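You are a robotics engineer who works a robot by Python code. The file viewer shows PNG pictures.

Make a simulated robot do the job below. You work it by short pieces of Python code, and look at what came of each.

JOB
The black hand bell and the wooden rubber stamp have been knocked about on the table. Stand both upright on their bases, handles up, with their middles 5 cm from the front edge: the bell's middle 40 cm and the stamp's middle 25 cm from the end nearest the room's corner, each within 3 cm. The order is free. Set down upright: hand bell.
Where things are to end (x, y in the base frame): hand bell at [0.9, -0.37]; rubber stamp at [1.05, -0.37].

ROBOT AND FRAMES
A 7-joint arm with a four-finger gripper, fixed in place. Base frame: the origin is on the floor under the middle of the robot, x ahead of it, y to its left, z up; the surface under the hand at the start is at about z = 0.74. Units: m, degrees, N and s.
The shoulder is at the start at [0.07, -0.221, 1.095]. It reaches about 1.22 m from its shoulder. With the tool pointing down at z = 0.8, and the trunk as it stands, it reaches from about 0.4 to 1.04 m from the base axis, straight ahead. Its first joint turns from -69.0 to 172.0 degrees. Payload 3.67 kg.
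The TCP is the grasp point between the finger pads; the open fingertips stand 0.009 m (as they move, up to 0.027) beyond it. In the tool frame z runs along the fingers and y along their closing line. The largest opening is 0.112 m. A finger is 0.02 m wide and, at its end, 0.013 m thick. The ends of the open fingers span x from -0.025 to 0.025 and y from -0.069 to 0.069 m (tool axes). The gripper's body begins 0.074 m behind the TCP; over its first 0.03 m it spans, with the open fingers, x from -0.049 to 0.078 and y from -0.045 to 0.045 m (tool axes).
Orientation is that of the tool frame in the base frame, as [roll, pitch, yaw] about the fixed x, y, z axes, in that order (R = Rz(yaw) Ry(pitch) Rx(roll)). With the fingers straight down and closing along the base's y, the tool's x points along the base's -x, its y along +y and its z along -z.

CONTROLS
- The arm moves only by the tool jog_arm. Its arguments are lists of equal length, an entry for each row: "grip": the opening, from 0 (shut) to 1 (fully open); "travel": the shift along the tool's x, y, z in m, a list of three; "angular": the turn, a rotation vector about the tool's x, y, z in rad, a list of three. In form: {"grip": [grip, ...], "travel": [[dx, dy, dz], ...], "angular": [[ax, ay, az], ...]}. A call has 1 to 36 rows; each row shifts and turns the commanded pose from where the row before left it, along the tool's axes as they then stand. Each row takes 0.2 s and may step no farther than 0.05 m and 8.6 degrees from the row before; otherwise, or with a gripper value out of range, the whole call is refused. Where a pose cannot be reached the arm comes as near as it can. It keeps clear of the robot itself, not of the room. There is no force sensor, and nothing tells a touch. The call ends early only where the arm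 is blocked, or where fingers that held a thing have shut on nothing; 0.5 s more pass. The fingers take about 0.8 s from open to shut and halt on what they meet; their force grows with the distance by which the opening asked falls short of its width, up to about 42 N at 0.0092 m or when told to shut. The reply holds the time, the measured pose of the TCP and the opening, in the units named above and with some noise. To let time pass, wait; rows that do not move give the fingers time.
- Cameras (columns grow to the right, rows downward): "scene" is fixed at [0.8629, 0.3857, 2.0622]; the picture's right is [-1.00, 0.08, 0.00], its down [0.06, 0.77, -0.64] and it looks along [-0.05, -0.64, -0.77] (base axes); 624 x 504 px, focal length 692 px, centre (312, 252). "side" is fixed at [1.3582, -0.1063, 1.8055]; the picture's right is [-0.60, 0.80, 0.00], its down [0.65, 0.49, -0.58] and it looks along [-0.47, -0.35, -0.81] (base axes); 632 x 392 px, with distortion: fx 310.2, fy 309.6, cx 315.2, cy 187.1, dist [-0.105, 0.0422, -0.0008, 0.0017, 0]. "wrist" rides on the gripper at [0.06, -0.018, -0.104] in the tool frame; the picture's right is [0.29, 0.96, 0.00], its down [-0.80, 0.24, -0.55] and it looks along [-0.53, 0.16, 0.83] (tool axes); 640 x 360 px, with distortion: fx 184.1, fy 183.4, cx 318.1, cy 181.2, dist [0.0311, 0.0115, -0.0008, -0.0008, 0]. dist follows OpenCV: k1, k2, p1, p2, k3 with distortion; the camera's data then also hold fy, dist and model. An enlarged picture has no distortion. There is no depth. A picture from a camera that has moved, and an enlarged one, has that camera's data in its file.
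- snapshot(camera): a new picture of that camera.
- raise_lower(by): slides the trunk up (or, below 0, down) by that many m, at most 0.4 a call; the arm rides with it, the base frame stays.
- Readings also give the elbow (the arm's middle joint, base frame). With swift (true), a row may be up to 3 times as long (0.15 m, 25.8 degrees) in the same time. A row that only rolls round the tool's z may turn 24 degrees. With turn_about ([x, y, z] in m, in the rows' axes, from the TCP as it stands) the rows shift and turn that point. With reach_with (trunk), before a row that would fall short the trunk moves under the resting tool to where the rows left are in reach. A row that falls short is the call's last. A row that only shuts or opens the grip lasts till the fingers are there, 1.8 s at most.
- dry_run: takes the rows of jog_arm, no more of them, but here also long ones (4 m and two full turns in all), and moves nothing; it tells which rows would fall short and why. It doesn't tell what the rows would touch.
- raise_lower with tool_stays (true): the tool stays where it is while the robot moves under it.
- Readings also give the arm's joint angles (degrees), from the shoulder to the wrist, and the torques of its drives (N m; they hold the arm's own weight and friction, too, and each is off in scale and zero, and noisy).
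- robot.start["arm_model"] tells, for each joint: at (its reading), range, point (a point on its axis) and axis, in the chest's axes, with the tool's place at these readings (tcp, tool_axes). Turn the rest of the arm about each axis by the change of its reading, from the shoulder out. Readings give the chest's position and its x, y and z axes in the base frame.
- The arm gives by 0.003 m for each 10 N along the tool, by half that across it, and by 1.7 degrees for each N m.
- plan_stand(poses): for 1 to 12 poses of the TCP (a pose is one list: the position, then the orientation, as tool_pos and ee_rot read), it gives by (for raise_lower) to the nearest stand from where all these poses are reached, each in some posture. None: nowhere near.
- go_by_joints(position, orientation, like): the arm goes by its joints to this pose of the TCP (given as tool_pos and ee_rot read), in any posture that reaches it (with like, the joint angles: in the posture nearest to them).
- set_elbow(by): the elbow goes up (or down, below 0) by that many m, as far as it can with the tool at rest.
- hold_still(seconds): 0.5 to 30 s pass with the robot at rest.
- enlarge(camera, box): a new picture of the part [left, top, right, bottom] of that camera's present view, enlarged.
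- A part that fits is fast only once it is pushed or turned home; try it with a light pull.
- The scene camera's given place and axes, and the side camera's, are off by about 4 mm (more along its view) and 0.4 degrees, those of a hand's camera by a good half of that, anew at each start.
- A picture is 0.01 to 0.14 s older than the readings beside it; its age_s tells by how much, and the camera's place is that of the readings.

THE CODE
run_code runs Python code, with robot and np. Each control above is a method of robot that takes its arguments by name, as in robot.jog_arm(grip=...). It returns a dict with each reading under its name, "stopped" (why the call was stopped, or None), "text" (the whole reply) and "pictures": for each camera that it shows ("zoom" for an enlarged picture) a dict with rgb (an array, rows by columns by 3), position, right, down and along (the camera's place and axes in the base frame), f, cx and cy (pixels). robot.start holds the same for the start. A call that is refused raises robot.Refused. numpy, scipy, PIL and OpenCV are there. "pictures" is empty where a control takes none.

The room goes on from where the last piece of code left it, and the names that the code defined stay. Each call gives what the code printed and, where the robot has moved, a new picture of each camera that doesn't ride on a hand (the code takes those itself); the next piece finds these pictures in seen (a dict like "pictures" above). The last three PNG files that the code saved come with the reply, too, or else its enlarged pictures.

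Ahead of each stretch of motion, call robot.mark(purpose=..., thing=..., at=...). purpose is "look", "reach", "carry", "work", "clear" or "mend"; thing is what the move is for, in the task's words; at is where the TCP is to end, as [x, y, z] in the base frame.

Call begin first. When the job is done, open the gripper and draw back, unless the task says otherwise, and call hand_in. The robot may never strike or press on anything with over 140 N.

Request:
begin()

```text
The code runs in /workdir/runs/start0.
time: 0.0
tool_pos: [0.4257, -0.5973, 1.2335]
ee_rot: [-180.0, 0.0, 179.9]
width: 0.1122
joint angles: [137.6, -15.7, -87.6, 110.6, -136.8, 84.8, 88.4]
joint torques: [28.45, -5.12, -14.23, -20.37, 0.33, 0.05, -0.16]
elbow: [0.4147, -0.1168, 1.4719]
trunk travel left (down, up): [-0.543, 0.297]
chest position: [0.0011, -0.0013, 1.0941]
chest axes: [[1.0, 0.0, -0.0001], [0.0, 1.0, 0.0004], [0.0001, -0.0004, 1.0]]
at 0 s; pictures: scene, side
```

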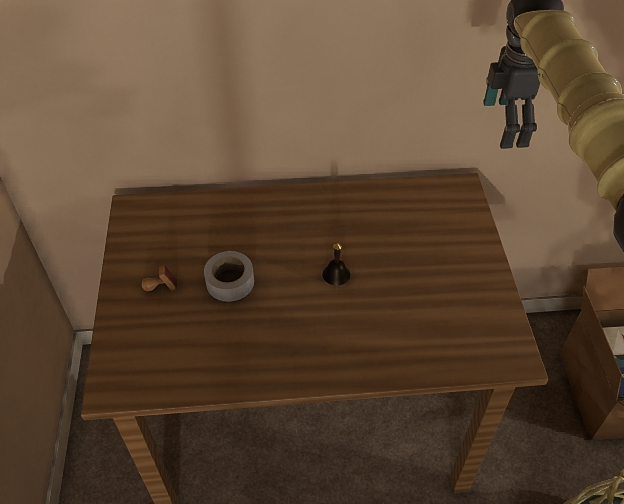

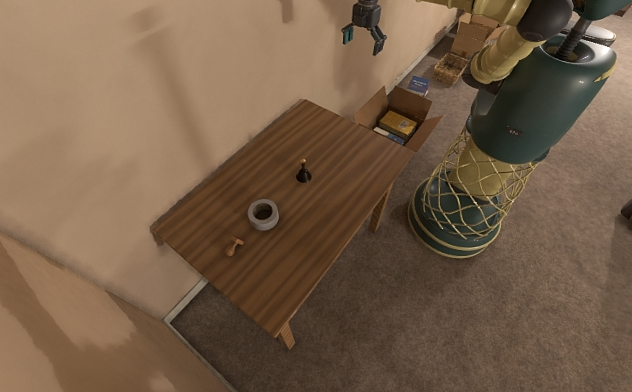

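```python
import numpy as np
from PIL import Image
print(robot.start.keys())
print(robot.start['arm_model'])
for k,p in robot.start['pictures'].items():
    print(k,{a:b for a,b in p.items() if a!='rgb'})
Z={}
Z['s_stamp']=robot.enlarge(camera='scene',box=[118,240,208,320])['pictures']['zoom']
Z['s_bell']=robot.enlarge(camera='scene',box=[292,225,382,305])['pictures']['zoom']
Z['d_stamp']=robot.enlarge(camera='side',box=[205,220,265,275])['pictures']['zoom']
for k,p in Z.items():
    print(k,p['rgb'].shape,{a:b for a,b in p.items() if a!='rgb'})
    Image.fromarray(p['rgb']).save(k+'.png')
```

```text
dict_keys(['stopped', 'text', 'time', 'tool_pos', 'ee_rot', 'width', 'joint angles', 'joint torques', 'elbow', 'trunk travel left (down, up)', 'chest position', 'chest axes', 'pictures', 'arm_model'])
{'at': [137.63, -15.73, -87.56, 110.6, -136.81, 84.84, 88.42], 'range': [[-66.0, 170.0], [-23.0, 147.0], [-147.0, 147.0], [2.0, 144.0], [-164.0, 164.0], [-115.0, 115.0], [-172.0, 172.0]], 'point': [[0.0698, -0.1358, 0.0001], [0.0698, -0.2211, 0.0002], [0.171, -0.1788, 0.1111], [0.4149, -0.1152, 0.3763], [0.4356, -0.2712, 0.3891], [0.4265, -0.5961, 0.3599], [0.4265, -0.5962, 0.3049]], 'axis': [[0.0, -1.0, 0.0004], [0.7389, -0.0002, -0.6738], [0.6486, 0.2713, 0.7112], [0.7305, 0.0407, -0.6817], [-0.0279, -0.9956, -0.0893], [0.9996, -0.028, -0.0001], [-0.0001, -0.0005, -1.0]], 'slides': [False, False, False, False, False, False, False], 'tcp': [0.4264, -0.5962, 0.1384], 'tool_axes': [[-1.0, 0.0004, 0.0001], [0.0004, 1.0, -0.0005], [-0.0001, -0.0005, -1.0]]}
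scene {'position': array([0.8629, 0.3857, 2.0622]), 'right': array([-0.9967,  0.0811,  0.    ]), 'down': array([ 0.0623,  0.7651, -0.6409]), 'along': array([-0.052 , -0.6387, -0.7677]), 'f': 692.4, 'cx': 312.0, 'cy': 252.0, 'age_s': 0.076}
wrist {'position': array([ 0.3664, -0.6152,  1.3366]), 'right': array([-2.885e-01,  9.574e-01, -4.000e-04]), 'down': array([0.7982, 0.2408, 0.5521]), 'along': array([ 0.5287,  0.159 , -0.8338]), 'f': 184.1, 'cx': 318.1, 'cy': 181.2, 'fy': 183.4, 'dist': array([ 0.0311,  0.0115, -0.0008, -0.0008,  0.    ]), 'model': 'radial', 'age_s': 0.046}
side {'position': array([ 1.3582, -0.1063,  1.8055]), 'right': array([-0.5983,  0.8013,  0.    ]), 'down': array([ 0.6499,  0.4852, -0.585 ]), 'along': array([-0.4687, -0.35  , -0.8111]), 'f': 310.2, 'cx': 315.2, 'cy': 187.1, 'fy': 309.6, 'dist': array([-0.105 ,  0.0422, -0.0008,  0.0017,  0.    ]), 'model': 'radial', 'age_s': 0.062}
s_stamp (504, 624, 3) {'position': array([0.8629, 0.3857, 2.0622]), 'right': array([-0.9967,  0.0811,  0.    ]), 'down': array([ 0.0623,  0.7651, -0.6409]), 'along': array([-0.052 , -0.6387, -0.7677]), 'f': 4361.9, 'cx': 1250.7, 'cy': 75.6, 'age_s': 0.076}
s_bell (504, 624, 3) {'position': array([0.8629, 0.3857, 2.0622]), 'right': array([-0.9967,  0.0811,  0.    ]), 'down': array([ 0.0623,  0.7651, -0.6409]), 'along': array([-0.052 , -0.6387, -0.7677]), 'f': 4361.9, 'cx': 154.5, 'cy': 170.1, 'age_s': 0.076}
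d_stamp (389, 632, 3) {'position': array([ 1.3582, -0.1063,  1.8055]), 'right': array([-0.5983,  0.8013,  0.    ]), 'down': array([ 0.6499,  0.4852, -0.585 ]), 'along': array([-0.4687, -0.35  , -0.8111]), 'f': 2117.8, 'cx': 873.6, 'cy': -226.2, 'age_s': 0.062}
at 0 s; pictures: s_stamp.png, s_bell.png, d_stamp.png
```

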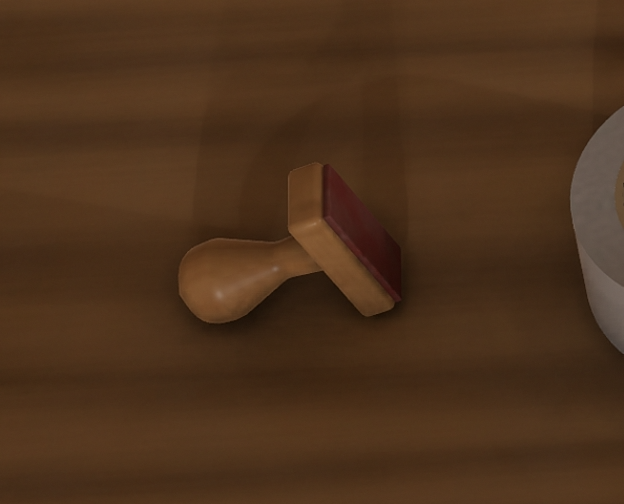

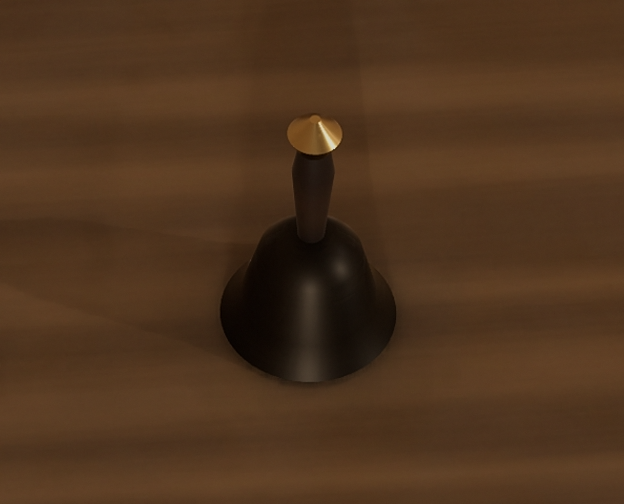

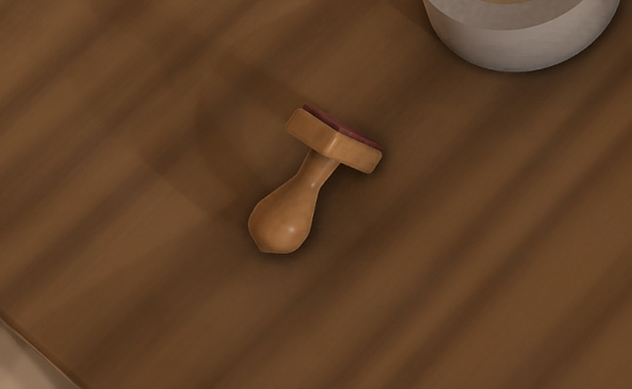

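```python
import cv2
from scipy.spatial.transform import Rotation as Rot
np.set_printoptions(precision=4,suppress=True)
def Kof(p): return np.array([[p['f'],0,p['cx']],[0,p.get('fy',p['f']),p['cy']],[0,0,1.]])
def Rof(p):
    M=np.array([p['right'],p['down'],p['along']]).T
    u,s,vt=np.linalg.svd(M); return u@vt
def ray(p,uv):
    d=p.get('dist',np.zeros(5))
    x=cv2.undistortPoints(np.array([[uv]],float),Kof(p),np.array(d,float))[0,0]
    v=Rof(p)@np.array([x[0],x[1],1]); return np.array(p['position'],float),v/np.linalg.norm(v)
def proj(p,X):
    X=np.atleast_2d(X).astype(float); c=(X-p['position'])@Rof(p)
    return cv2.projectPoints(c,np.zeros(3),np.zeros(3),Kof(p),np.array(p.get('dist',np.zeros(5)),float))[0][:,0]
def onz(p,uv,z):
    o,v=ray(p,uv); return o+v*(z-o[2])/v[2]
def tri(*a):
    A=np.zeros((3,3));b=np.zeros(3);rs=[ray(p,uv) for p,uv in a]
    for o,v in rs:
        M=np.eye(3)-np.outer(v,v);A+=M;b+=M@o
    X=np.linalg.solve(A,b)
    return X,[round(np.linalg.norm(np.cross(X-o,v)),4) for o,v in rs]
S=robot.start['pictures']['scene'];D=robot.start['pictures']['side']
Z['d_bell']=robot.enlarge(camera='side',box=[274,145,334,195])['pictures']['zoom']
Image.fromarray(Z['d_bell']['rgb']).save('d_bell.png')
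Image.fromarray(S['rgb']).resize((1872,1512),Image.LANCZOS).save('S.png')
Image.fromarray(D['rgb']).resize((1896,1176),Image.LANCZOS).save('D.png')
for a,b in [((82,414),(276,335)),((547,380),(412,151)),((477,173),(305,99)),((113,195),(152,231))]:
    print(tri((S,a),(D,b)),onz(S,a,.74),onz(D,b,.74))
```

```text
(array([ 1.2876, -0.3174,  0.7359]), [np.float64(0.0004), np.float64(0.0004)]) [ 1.2861 -0.3156  0.74  ] [ 1.2882 -0.3162  0.74  ]
(array([ 0.2862, -0.3302,  0.7179]), [np.float64(0.0032), np.float64(0.0032)]) [ 0.2978 -0.3152  0.74  ] [ 0.3049 -0.3283  0.74  ]
(array([ 0.2933, -0.9713,  0.7277]), [np.float64(0.0006), np.float64(0.0006)]) [ 0.2982 -0.9597  0.74  ] [ 0.3061 -0.9607  0.74  ]
(array([ 1.2979, -0.9838,  0.7081]), [np.float64(0.0029), np.float64(0.0029)]) [ 1.2871 -0.9553  0.74  ] [ 1.3009 -0.9551  0.74  ]
at 0 s; pictures: d_bell.png, S.png, D.png
```

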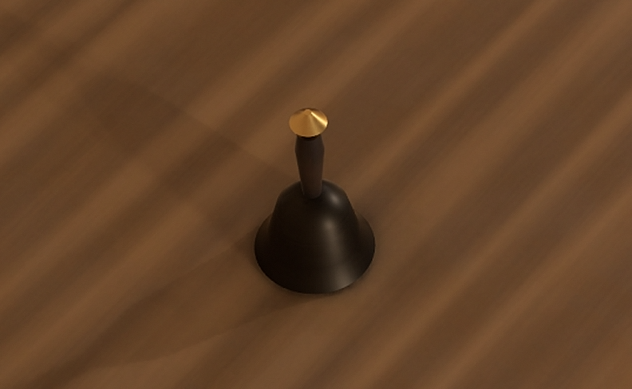

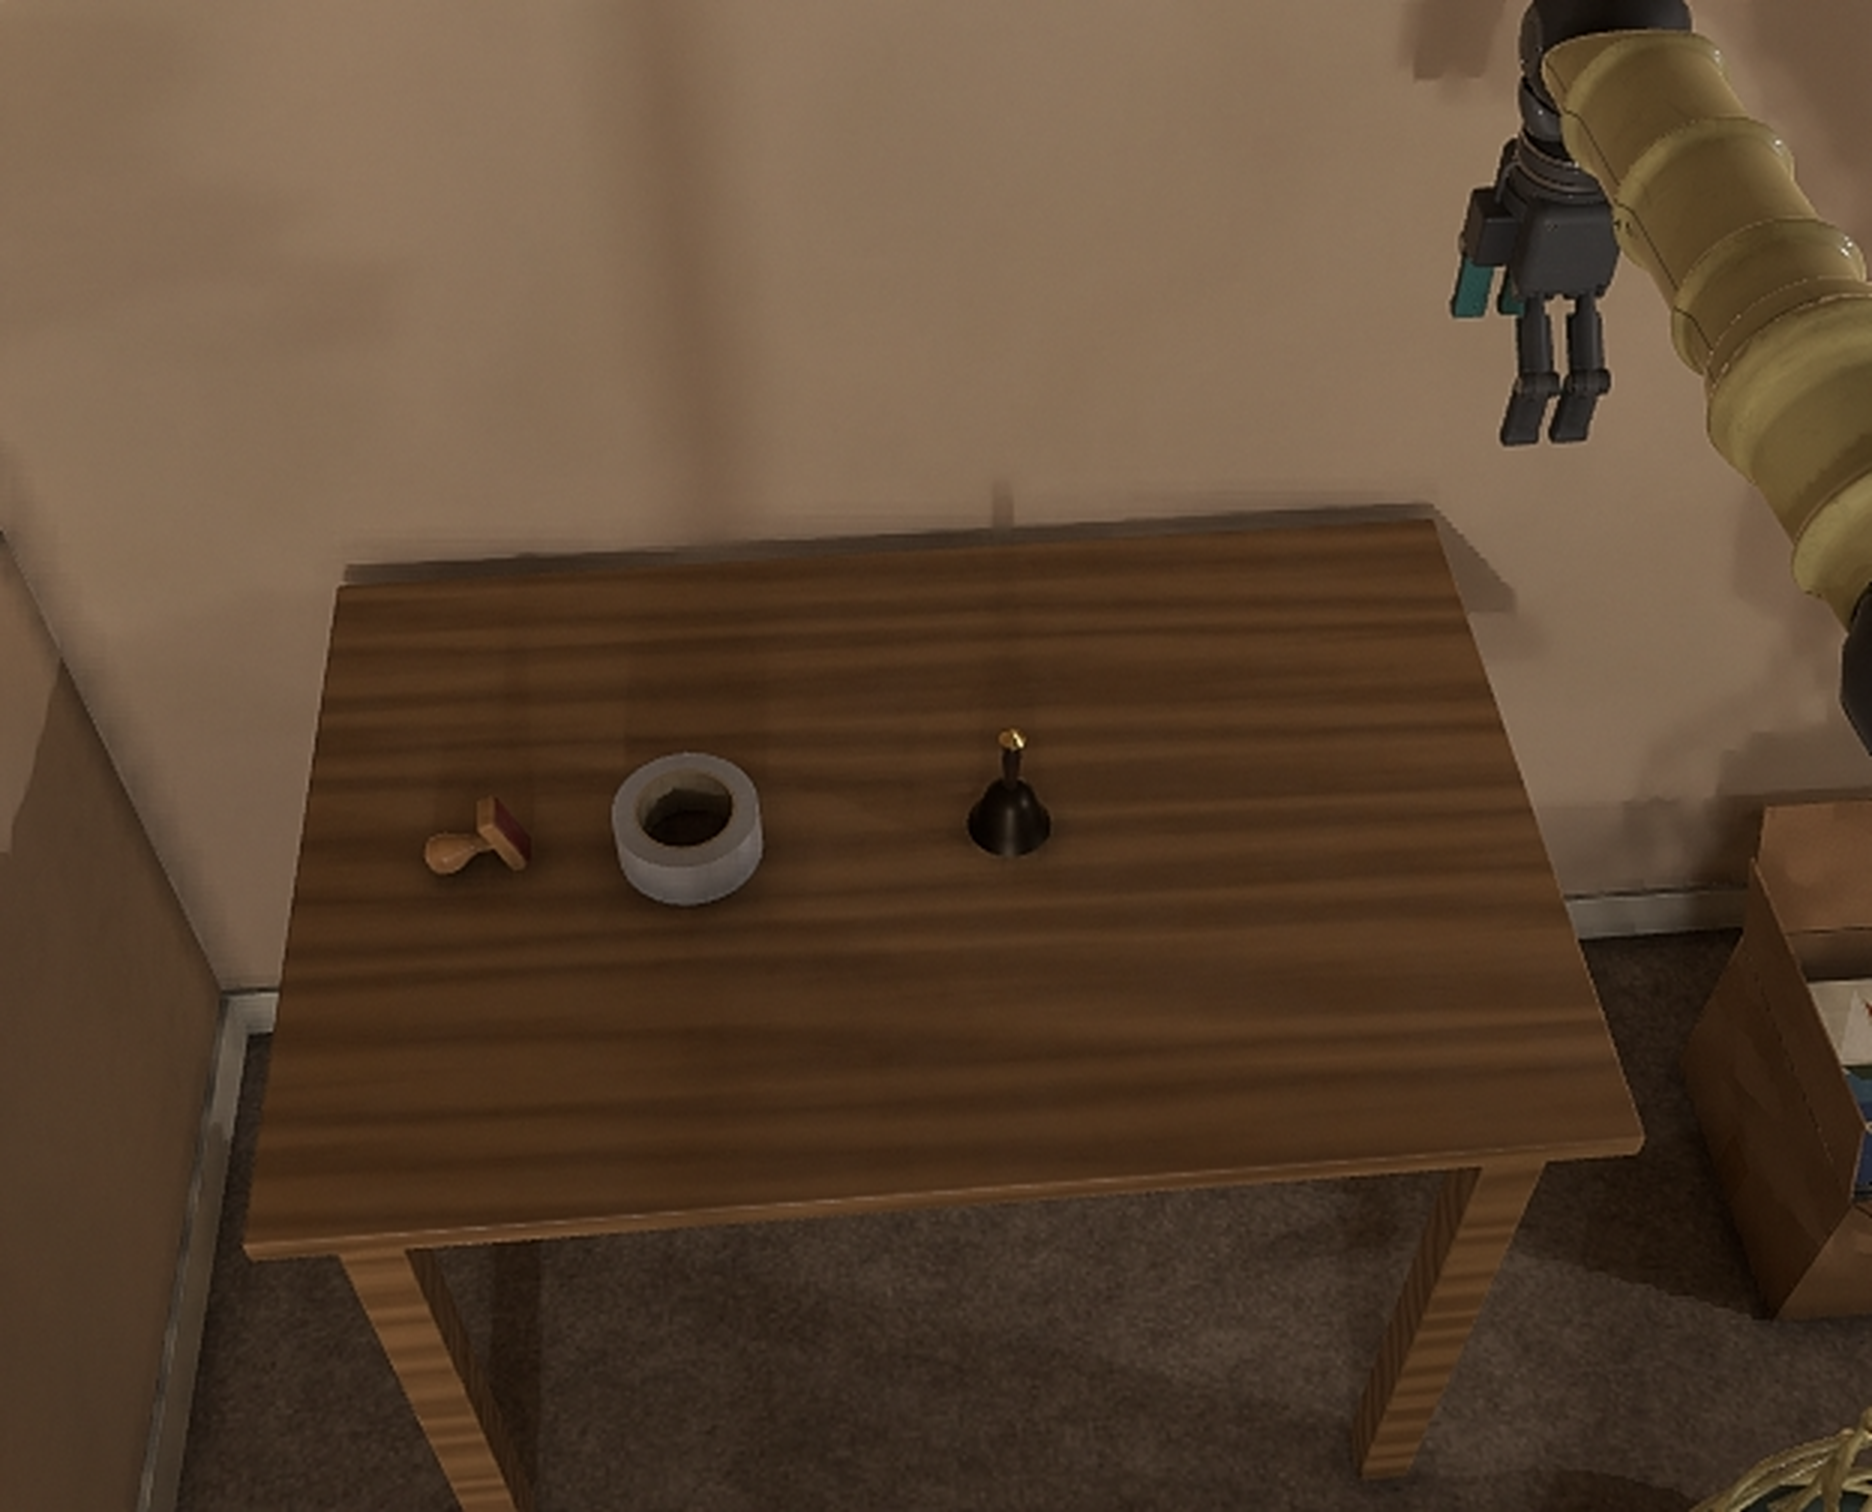

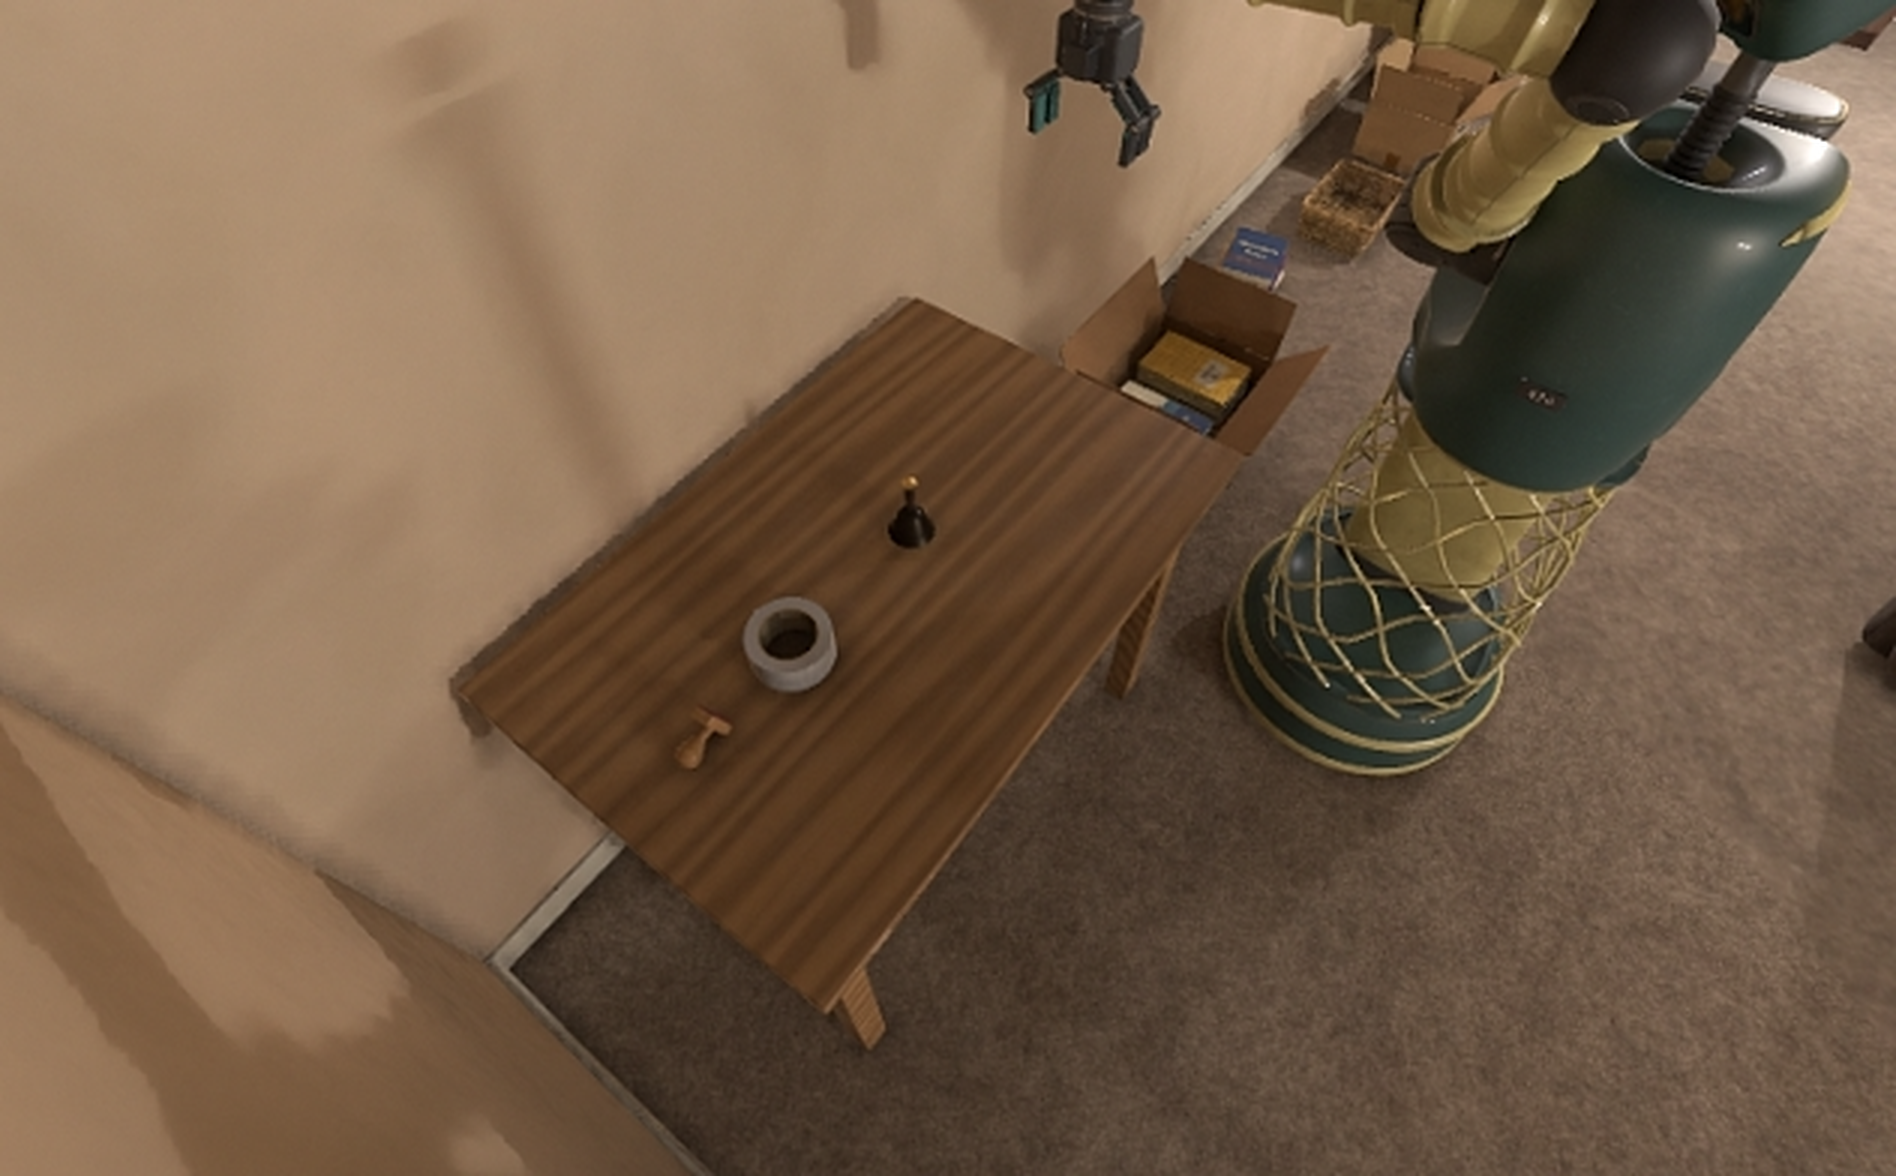

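```python
W0=robot.snapshot(camera='wrist')['pictures']['wrist']
Image.fromarray(W0['rgb']).resize((1600,900),Image.LANCZOS).save('W0.png')
def zoom(cam,c,w=50,h=None):
    Wd,H={'scene':(624,504),'side':(632,392),'wrist':(640,360)}[cam]
    h=h or w*H/Wd
    return robot.enlarge(camera=cam,box=[int(round(c[0]-w/2)),int(round(c[1]-h/2)),int(round(c[0]+w/2)),int(round(c[1]+h/2))])['pictures']['zoom']
cs=[(82,414),(547,380),(477,173),(113,195)];cd=[(276,335),(412,151),(305,99),(152,231)]
CS=[zoom('scene',c,78) for c in cs];CD=[zoom('side',c,79) for c in cd]
def tile(ps,name,n=2):
    h=max(p['rgb'].shape[0] for p in ps);w=max(p['rgb'].shape[1] for p in ps)
    im=np.zeros((h*((len(ps)+n-1)//n),w*n,3),np.uint8)
    for i,p in enumerate(ps):
        a=p['rgb'];im[(i//n)*h:(i//n)*h+a.shape[0],(i%n)*w:(i%n)*w+a.shape[1]]=a
    Image.fromarray(im).save(name);print(name,w,h)
tile(CS,'CS.png');tile(CD,'CD.png')
```

```text
CS.png 624 504
CD.png 632 389
at 0 s; pictures: W0.png, CS.png, CD.png
```

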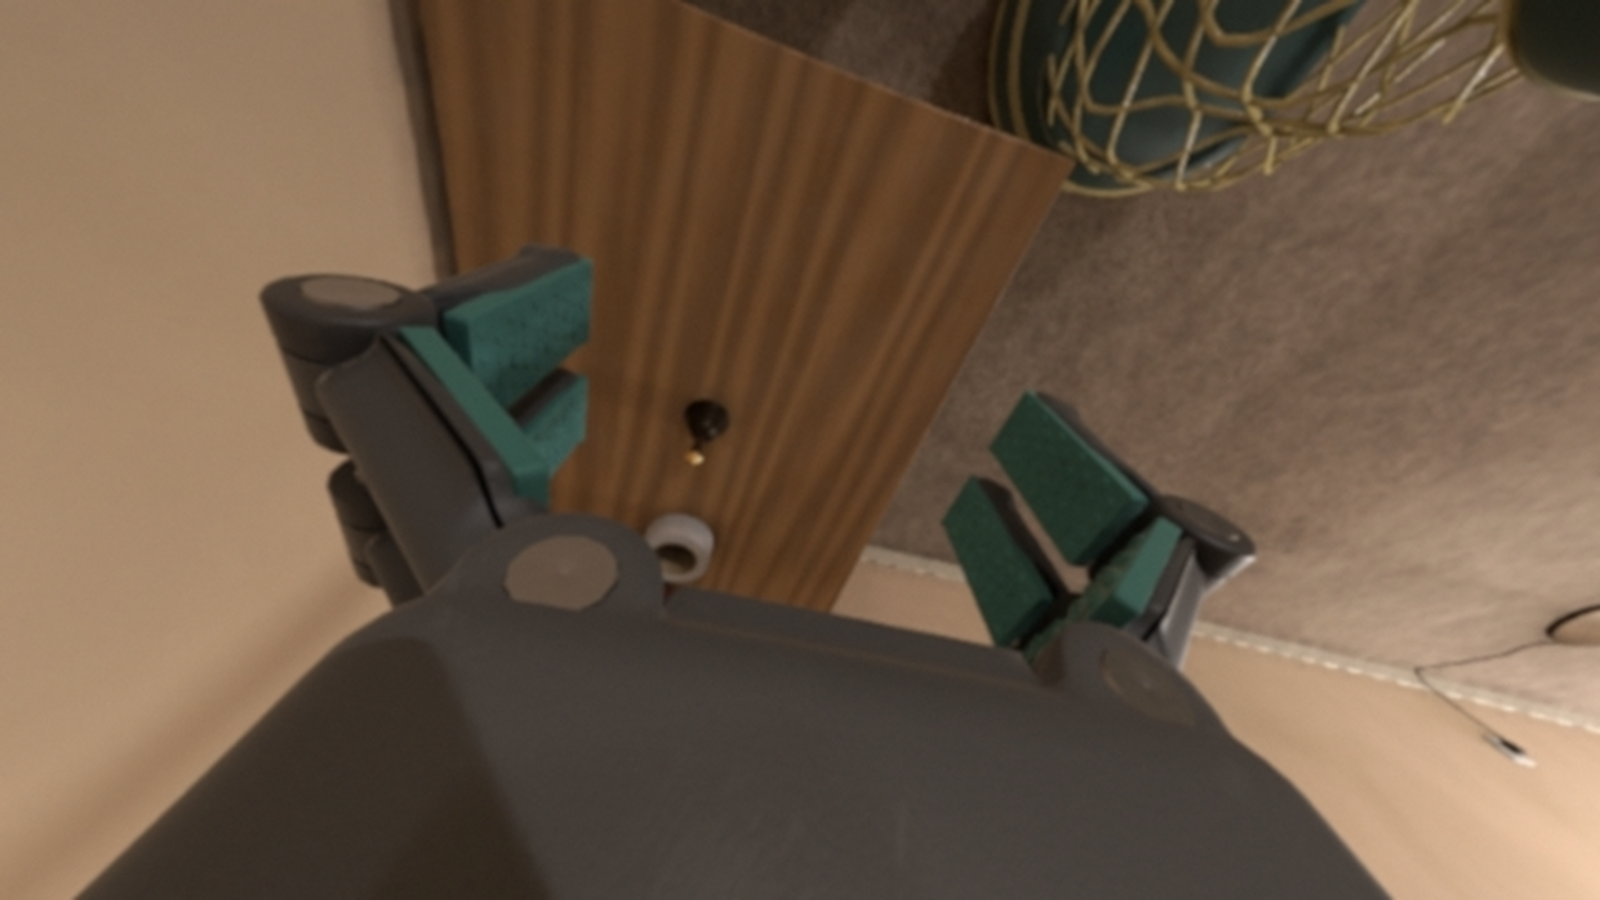

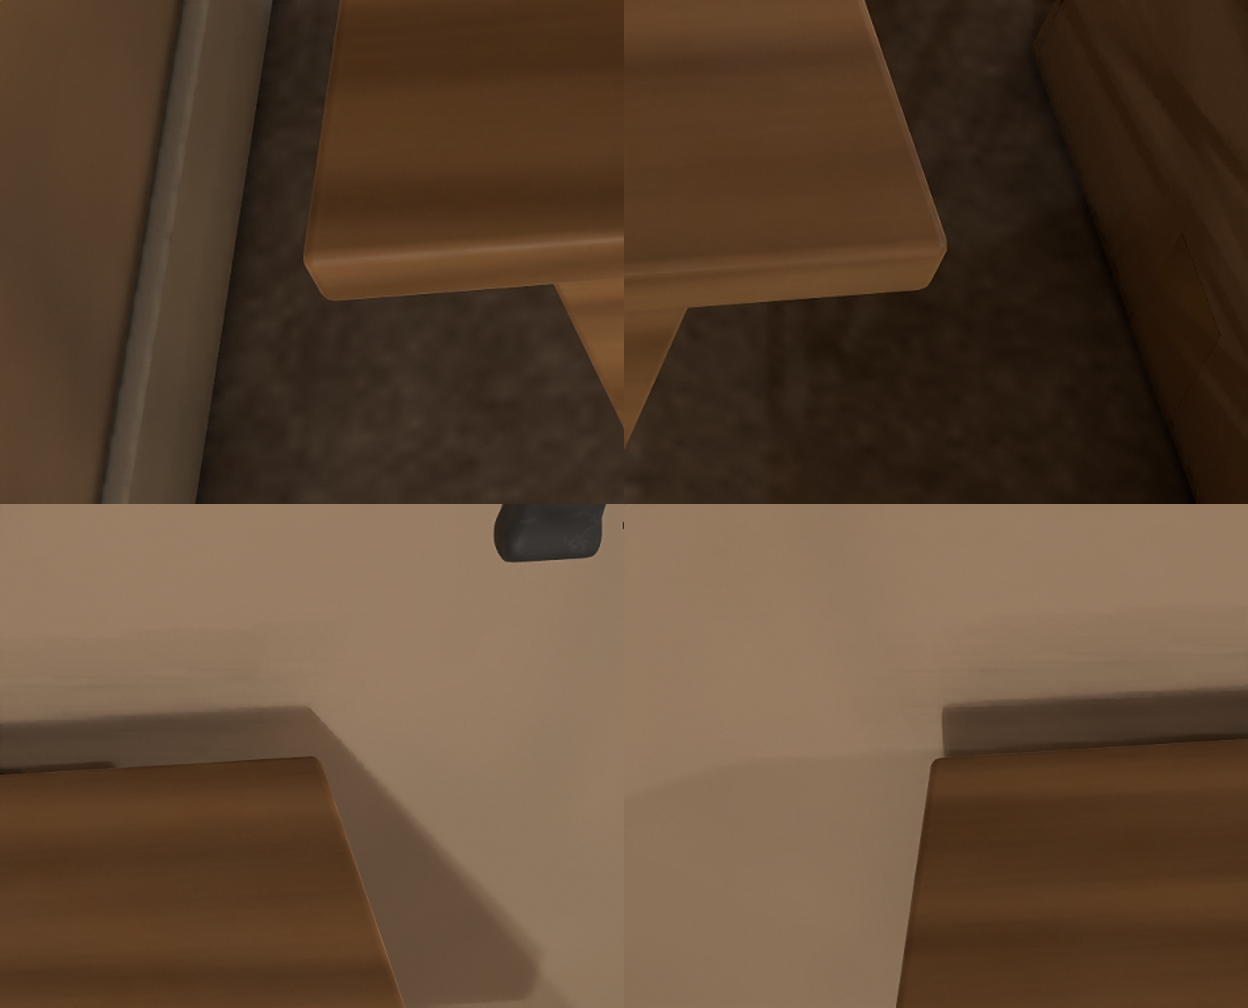

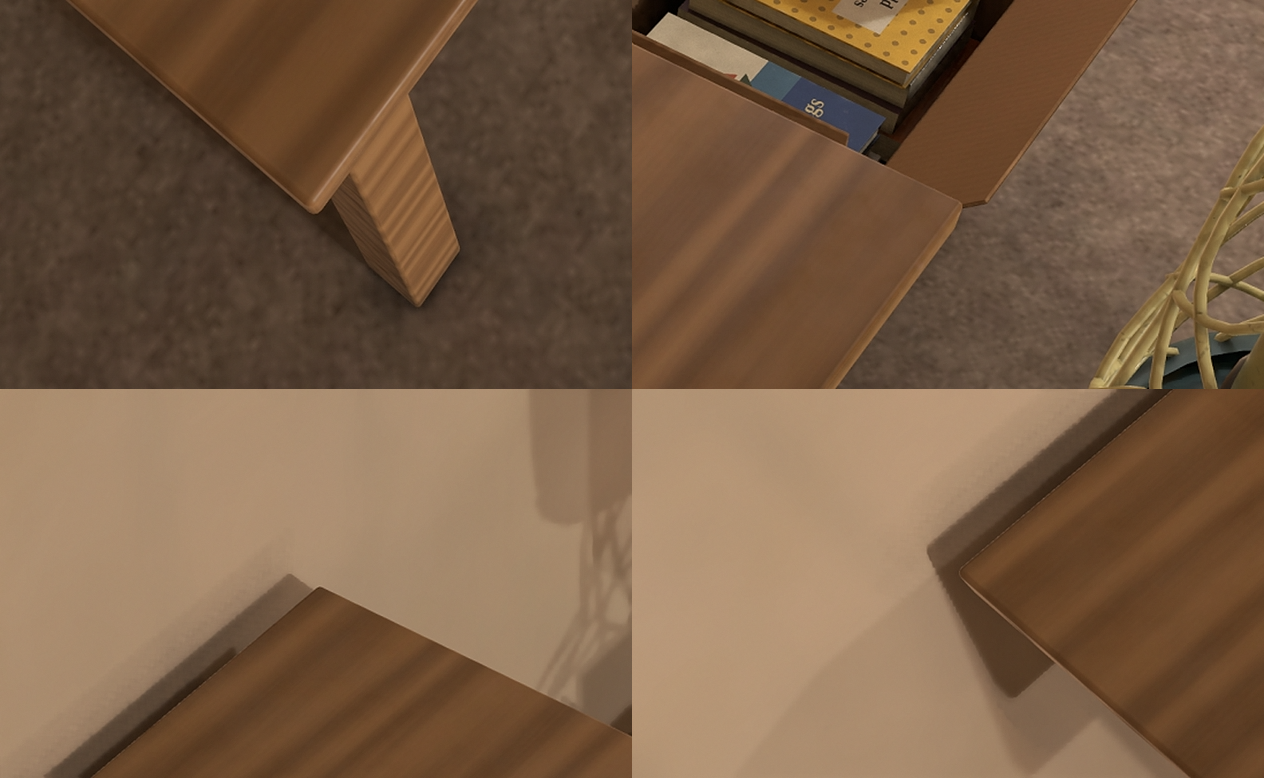

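```python
GS=zoom('scene',(512,105),130);GD=zoom('side',(364,32),100)
WB=zoom('wrist',(282,172),100);WC=zoom('wrist',(429,64),100)
tile([GS,GD],'G.png');tile([WB,WC],'WB.png')
p0=np.array(robot.start['tool_pos']);R0=Rot.from_euler('xyz',robot.start['ee_rot'],degrees=True).as_matrix()
for x in(-.025,-.005,.005,.025):
  for y in(-.056,.056):
    X=p0+R0@[x,y,.009];print(x,y,proj(GS,X),proj(GD,X),proj(W0,X)*2.5)
a=[(304,260),(946-624,245),(321,756-504),(931-624,759-504)];b=[(315,211),(961-632,204),(319,585-389),(958-632,572-389)]
for i in range(4): print(tri((CS[i],a[i]),(CD[i],b[i])),onz(CS[i],a[i],.74),onz(CD[i],b[i],.74))
print(tri((Z['s_bell'],(315,119)),(Z['d_bell'],(308.5,111))))
print(tri((Z['s_bell'],(308,313)),(Z['d_bell'],(314.5,243))))
```

```text
G.png 632 504
WB.png 640 358
-0.025 -0.056 [[170.7156 247.3822]] [[196.7653 270.4938]] [[581.4638 439.3959]]
-0.025 0.056 [[240.1054 431.8515]] [[355.5072 331.4377]] [[938.2081 524.3705]]
-0.005 -0.056 [[219.473  244.9019]] [[214.7816 256.6136]] [[584.8496 377.3788]]
-0.005 0.056 [[291.5804 429.0808]] [[372.788  316.5029]] [[968.4429 477.1019]]
0.005 -0.056 [[243.8237 243.6632]] [[223.675  249.7619]] [[586.6475 342.0153]]
0.005 0.056 [[317.2867 427.6972]] [[381.3142 309.1342]] [[985.4529 450.6302]]
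0.025 -0.056 [[292.4692 241.1887]] [[241.237  236.2317]] [[590.4241 260.0138]]
0.025 0.056 [[368.637  424.9333]] [[398.1433 294.5898]] [[1024.2428  390.6116]]
(array([ 1.2931, -0.3168,  0.7291]), [np.float64(0.0028), np.float64(0.0028)]) [ 1.2879 -0.3134  0.74  ] [ 1.2956 -0.3125  0.74  ]
(array([ 0.2909, -0.3211,  0.7288]), [np.float64(0.0019), np.float64(0.0019)]) [ 0.2944 -0.3171  0.74  ] [ 0.3038 -0.3173  0.74  ]
(array([ 0.2894, -0.9729,  0.7258]), [np.float64(0.0007), np.float64(0.0007)]) [ 0.2951 -0.9594  0.74  ] [ 0.3041 -0.9607  0.74  ]
(array([ 1.2952, -0.9743,  0.7196]), [np.float64(0.0002), np.float64(0.0002)]) [ 1.2886 -0.954   0.74  ] [ 1.2965 -0.9578  0.74  ]
(array([ 0.7201, -0.6454,  0.8456]), [np.float64(0.0006), np.float64(0.0006)])
(array([ 0.7193, -0.6461,  0.7299]), [np.float64(0.0), np.float64(0.0)])
at 0 s; pictures: G.png, WB.png
```

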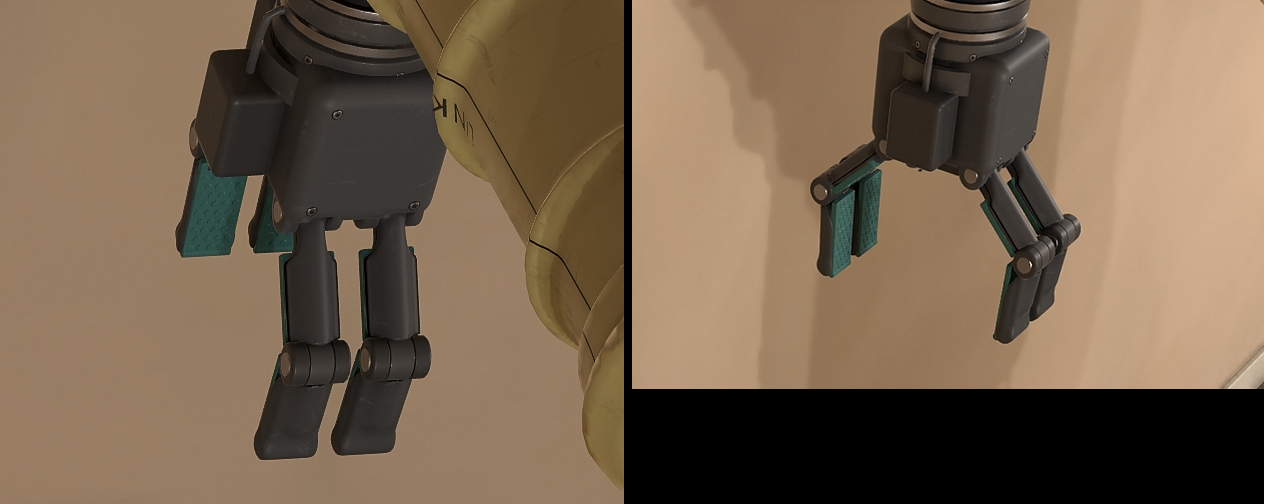

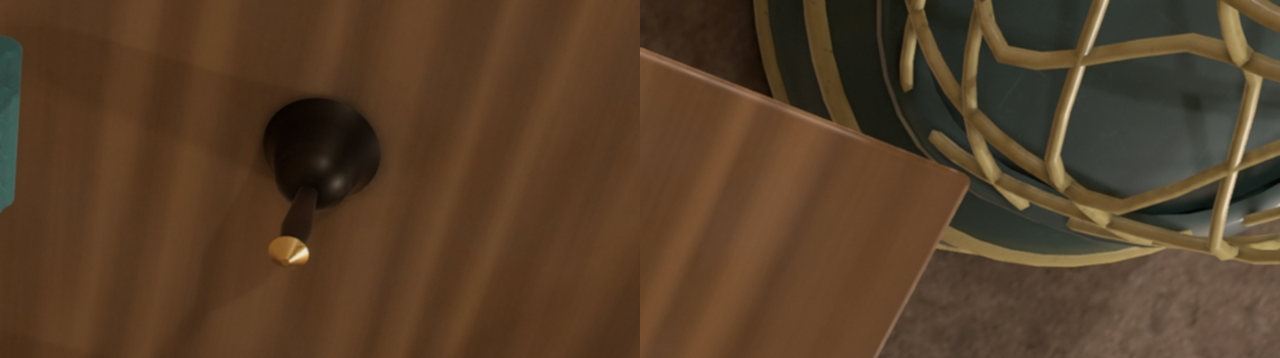

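```python
from scipy.optimize import least_squares
def corr(p,c,Rt=None):
    q=dict(p);Rm=Rof(p)
    # corrections expressed in camera frame
    R2=Rm@Rot.from_rotvec(c[3:]).as_matrix()
    q['position']=np.array(p['position'])+Rm@c[:3];q['right'],q['down'],q['along']=R2.T
    return q
obs=[] # (cam idx, pic, uv, name, sigma px)
for i in range(4):
    obs+= [(0,CS[i],a[i],'c%d'%i,4),(1,CD[i],b[i],'c%d'%i,3)]
obs+=[(2,WC,(971-640,176),'c1',4)]
obs+=[(0,Z['s_bell'],(315,119),'bt',1.5),(1,Z['d_bell'],(308.5,111),'bt',1.5),(2,WB,(286,262),'bt',2)]
obs+=[(0,Z['s_bell'],(308,313),'bb',2),(1,Z['d_bell'],(314.5,243),'bb',2),(2,WB,(322,149),'bb',3)]
fix={}
for x,uvs,uvd in[(-.0245,(183,256),(201,277)),(-.0055,(230,254),(218,265)),(.0055,(255,253),(227,257)),(.0245,None,(245,244))]:
    n='f%g'%x;fix[n]=p0+R0@[x,-.056,.009]
    if uvs:obs.append((0,GS,uvs,n,3))
    obs.append((1,GD,uvd,n,3))
obs.append((2,W0,(591/2.5,258/2.5),'f0.0245',1.5))
fix['g']=p0+R0@[.0245,.056,.009];obs.append((2,W0,(1028/2.5,391/2.5),'g',1.5))
def pts(v):
    x1,x0,y1,y0,z,bx,by,bh,th=v[18:27]
    P=dict(fix)
    c=np.array([x1,y1,z-.002]);Rz=Rot.from_rotvec([0,0,th]).as_matrix()
    for i,(x,y) in enumerate([(x1,y1),(x0,y1),(x0,y0),(x1,y0)]):P['c%d'%i]=c+Rz@[x-x1,y-y1,0]
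    P['bb']=np.array([bx,by,z+.001]);P['bt']=np.array([bx,by,z+bh]);return P
def res(v):
    P=pts(v);r=[]
    for ci,p,uv,n,s in obs: r+=list((proj(corr(p,v[6*ci:6*ci+6]),P[n])[0]-uv)/s)
    for ci,k in enumerate([1,1,.6]):
        r+=list(v[6*ci:6*ci+3]/(np.array([.003,.003,.006])*k))+list(v[6*ci+3:6*ci+6]/np.radians(.3*k))
    r+=[(v[22]-.74)/.01,v[26]/.01]
    return np.array(r)
v0=np.r_[np.zeros(18),1.3,.3,-.32,-.97,.74,.72,-.645,.115,0]
sol=least_squares(res,v0,x_scale=.01);v=sol.x
print(v[:18].reshape(3,6),v[18:],np.sqrt(np.diag(np.linalg.inv(sol.jac.T@sol.jac)))[18:],sol.fun.round(1))
CC={'scene':v[:6],'side':v[6:12],'wrist':v[12:18]}
```

```text
[[ 0.0001 -0.0003 -0.0009  0.0025 -0.0033  0.0001]
 [-0.0016 -0.0014 -0.0007  0.0017 -0.0007 -0.0002]
 [-0.0006  0.0004  0.0007 -0.0015  0.0006 -0.0005]] [ 1.2941  0.2974 -0.3181 -0.9639  0.7405  0.7252 -0.6441  0.1147  0.0042] [0.0031 0.0017 0.0024 0.0031 0.0023 0.0012 0.0014 0.0012 0.0021] [-0.1  0.4 -0.7 -1.3  0.4  0.7  0.2 -0.6 -0.8  0.3 -0.2  0.4 -0.1 -0.2
 -0.3  0.5  0.3 -0.2  0.5 -0.1 -0.   0.3 -0.1  0.2  0.1 -0.8  0.3  1.1
  0.1  0.4 -0.3  0.2  0.1 -0.1 -0.5  0.1  0.1 -0.5  0.1 -0.   0.3 -0.4
 -0.1 -0.3  0.1  0.1 -0.4 -0.3  0.  -0.1 -0.1  0.5 -0.6  0.  -0.5 -0.5
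 -0.1  0.3 -0.1 -0.  -0.3  0.2  0.2 -0.5  0.2 -0.2  0.1  0.4]
at 0 s; pictures: none, as the robot has not moved
```

```python
def zc(cam,c,w): return corr(zoom(cam,c,w),CC[cam])
ss=corr(Z['s_stamp'],CC['scene']);ds=corr(Z['d_stamp'],CC['side'])
sb=corr(Z['s_bell'],CC['scene']);db=corr(Z['d_bell'],CC['side'])
def crop(p,box,k):
    q=dict(p);l,t,r,b_=box
    q['rgb']=cv2.resize(p['rgb'][t:b_,l:r],None,fx=k,fy=k,interpolation=cv2.INTER_CUBIC)
    q['f']=p['f']*k
    if 'fy' in p:q['fy']=p['fy']*k
    q['cx']=(p['cx']-l)*k;q['cy']=(p['cy']-t)*k;return q
def bright(a,g=.65): return (255*(a/255.)**g).astype(np.uint8)
ss2=crop(ss,(160,140,420,340),4);ds2=crop(ds,(220,80,410,280),5)
Image.fromarray(bright(ss2['rgb'])).save('a.png');Image.fromarray(bright(ds2['rgb'])).save('b.png')
sb2=crop(sb,(200,100,420,400),3);Image.fromarray(bright(sb2['rgb'],.5)).save('c.png')
```

```text
at 0 s; pictures: a.png, b.png, c.png
```

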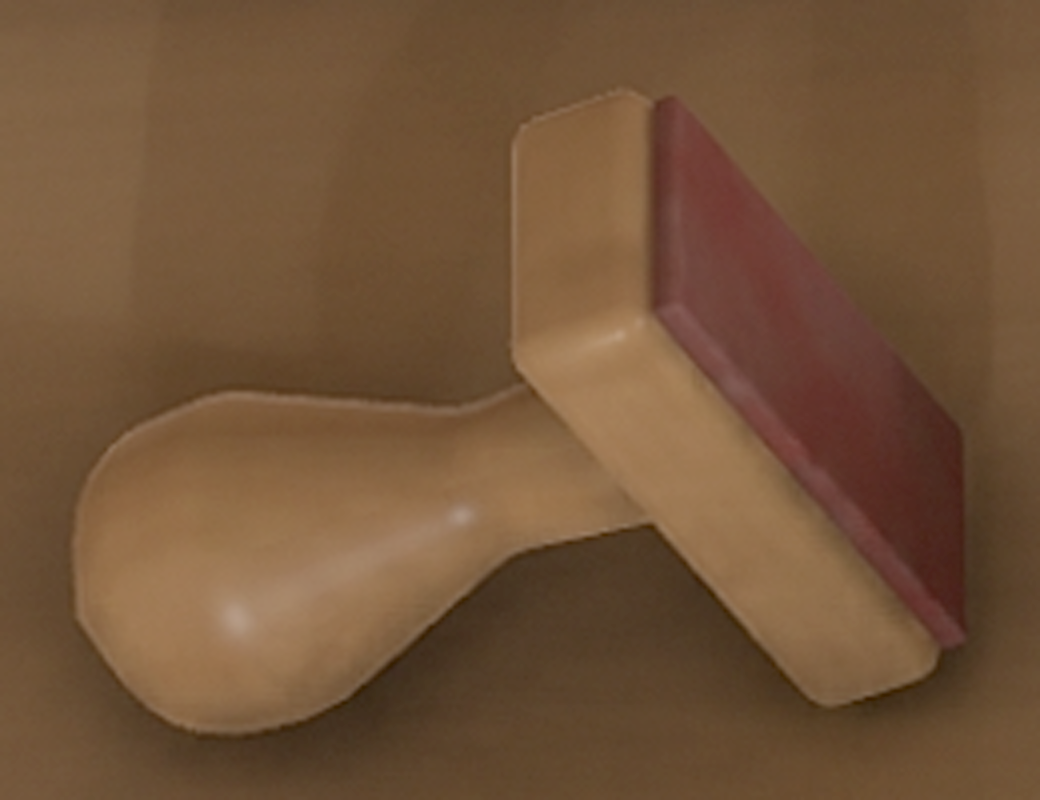

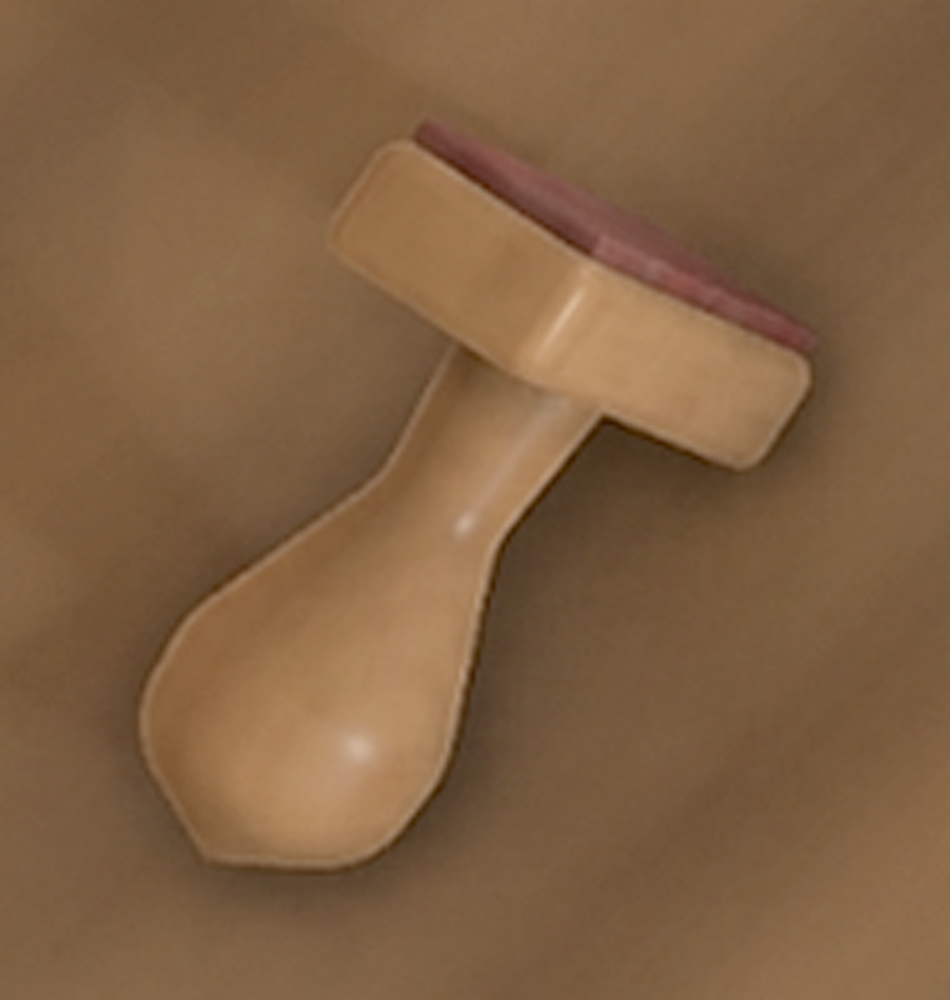

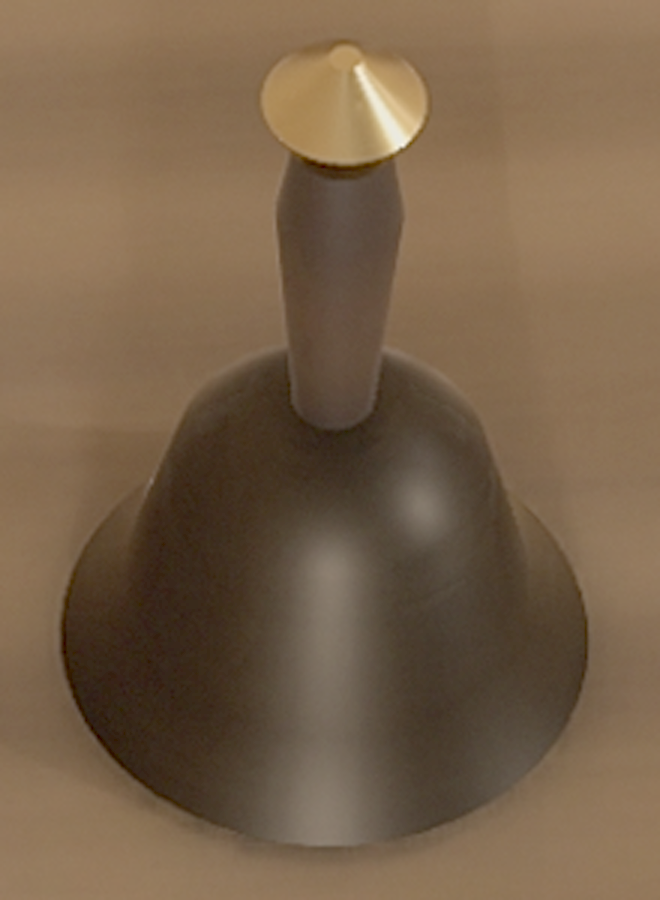

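```python
F={'r1':((674,96),(428,120)),'r2':((678,303),(602,235)),'r3':((966,640),(819,336)),'tip':((77,612),(205,860)),'neck':((487,481),(440,513)),'knob':((240,562),(300,710))}
T={k:tri((ss2,u),(ds2,w)) for k,(u,w) in F.items()}
for k in T:print(k,T[k])
# rigid fit: stamp frame origin at rubber face centre, z along the handle, x along long side
def smodel(q):
    o=q[:3];Rm=Rot.from_rotvec(q[3:6]).as_matrix();L,Wd,H,hn,hk=q[6:11]
    loc={'r1':[-L/2,-Wd/2,0],'r2':[-L/2,Wd/2,0],'r3':[L/2,Wd/2,0],'r4':[L/2,-Wd/2,0],'tip':[0,0,H],'neck':[0,0,hn],'knob':[0,0,hk]}
    return {k:o+Rm@np.array(x) for k,x in loc.items()},Rm
def r2(q):
    P,_=smodel(q);r=[]
    for k,(u,w) in F.items(): r+=list(proj(ss2,P[k])[0]-u)+list(proj(ds2,P[k])[0]-w-q[11:13])
    r+=list(proj(ss2,P['r4'])[0]-(964,433))+list(q[11:13]*.1);return r
q=least_squares(r2,np.r_[1.12,-.66,.77,0,1.8,0,.055,.03,.08,.03,.06,0,0],x_scale=.01)
print(q.x,q.fun.round(1));P,Rs=smodel(q.x);print(Rs,P)
def wid(p,X,px): return px*((X-p['position'])@p['along'])/p['f']
print('knob d',wid(ss2,P['knob'],335),'neck d',wid(ss2,P['neck'],152))
B=np.array([.7252,-.6441,.7405])
for h in np.arange(0,.121,.01): print(round(h,3),proj(sb2,B+[0,0,h]))
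for n,px,h in[('rim',526,0),('cap',168,.107),('bulge',127,.085),('low',88,.05),('under cap',100,.095)]:print(n,wid(sb2,B+[0,0,h],px))
Sc=corr(S,CC['scene']);Dc=corr(D,CC['side'])
print('tape top centre',tri((Sc,(687/3,809/3)),(Dc,(787/3,635/3))),wid(Sc,np.array([.98,-.65,.79]),150/3))
print('corner',tri((Sc,(245/3,1033/3)),(Dc,(513/3,970/3))),onz(Dc,(513/3,970/3),0))
```

```text
r1 (array([ 1.1272, -0.6552,  0.8012]), [np.float64(0.0003), np.float64(0.0003)])
r2 (array([ 1.1256, -0.6313,  0.8004]), [np.float64(0.0004), np.float64(0.0004)])
r3 (array([ 1.1074, -0.6317,  0.7463]), [np.float64(0.0003), np.float64(0.0003)])
tip (array([ 1.1908, -0.6394,  0.7492]), [np.float64(0.0002), np.float64(0.0002)])
neck (array([ 1.1503, -0.6417,  0.7623]), [np.float64(0.0001), np.float64(0.0001)])
knob (array([ 1.1742, -0.6402,  0.7552]), [np.float64(0.0008), np.float64(0.0008)])
[ 1.1177 -0.6447  0.7718 -0.0562  1.8908  0.0365  0.058   0.0247  0.0777
  0.035   0.0602 -5.9338  8.119 ] [ 1.4 -0.3 -0.1 -1.5 -2.  -0.1  2.1  1.   0.2 -0.1 -1.1 -1.1 -0.2  1.9
 -0.2 -1.1 -1.7 -0.7 -1.6 -2.8  3.5 -2.6  0.8  5.6 -1.   1.9 -0.6  0.8]
[[-0.3145 -0.0574  0.9475]
 [-0.0207  0.9983  0.0535]
 [-0.949  -0.0028 -0.3152]] {'r1': array([ 1.1275, -0.6564,  0.7994]), 'r2': array([ 1.1261, -0.6317,  0.7993]), 'r3': array([ 1.1079, -0.6329,  0.7443]), 'r4': array([ 1.1093, -0.6576,  0.7444]), 'tip': array([ 1.1913, -0.6405,  0.7474]), 'neck': array([ 1.1508, -0.6428,  0.7608]), 'knob': array([ 1.1748, -0.6414,  0.7529])}
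knob d 0.0316224872161851 neck d 0.014312718191319287
0.0 [[324.0073 639.2274]]
0.01 [[325.9152 590.8977]]
0.02 [[327.8407 542.1233]]
0.03 [[329.7839 492.8979]]
0.04 [[331.7452 443.2153]]
0.05 [[333.7248 393.0691]]
0.06 [[335.723  342.4528]]
0.07 [[337.7399 291.3597]]
0.08 [[339.776  239.7831]]
0.09 [[341.8314 187.716 ]]
0.1 [[343.9065 135.1514]]
0.11 [[346.0015  82.0822]]
0.12 [[348.1167  28.5011]]
rim 0.06753468380122957
cap 0.020517706436478086
bulge 0.01567396848684215
low 0.011041004334431061
under cap 0.012283167937204072
tape top centre (array([ 0.9813, -0.6468,  0.7819]), [np.float64(0.0005), np.float64(0.0005)]) 0.11796129063263758
corner (array([ 1.5527, -0.9528,  0.0472]), [np.float64(0.0007), np.float64(0.0007)]) [ 1.5584 -0.9748  0.    ]
at 0 s; pictures: none, as the robot has not moved
```

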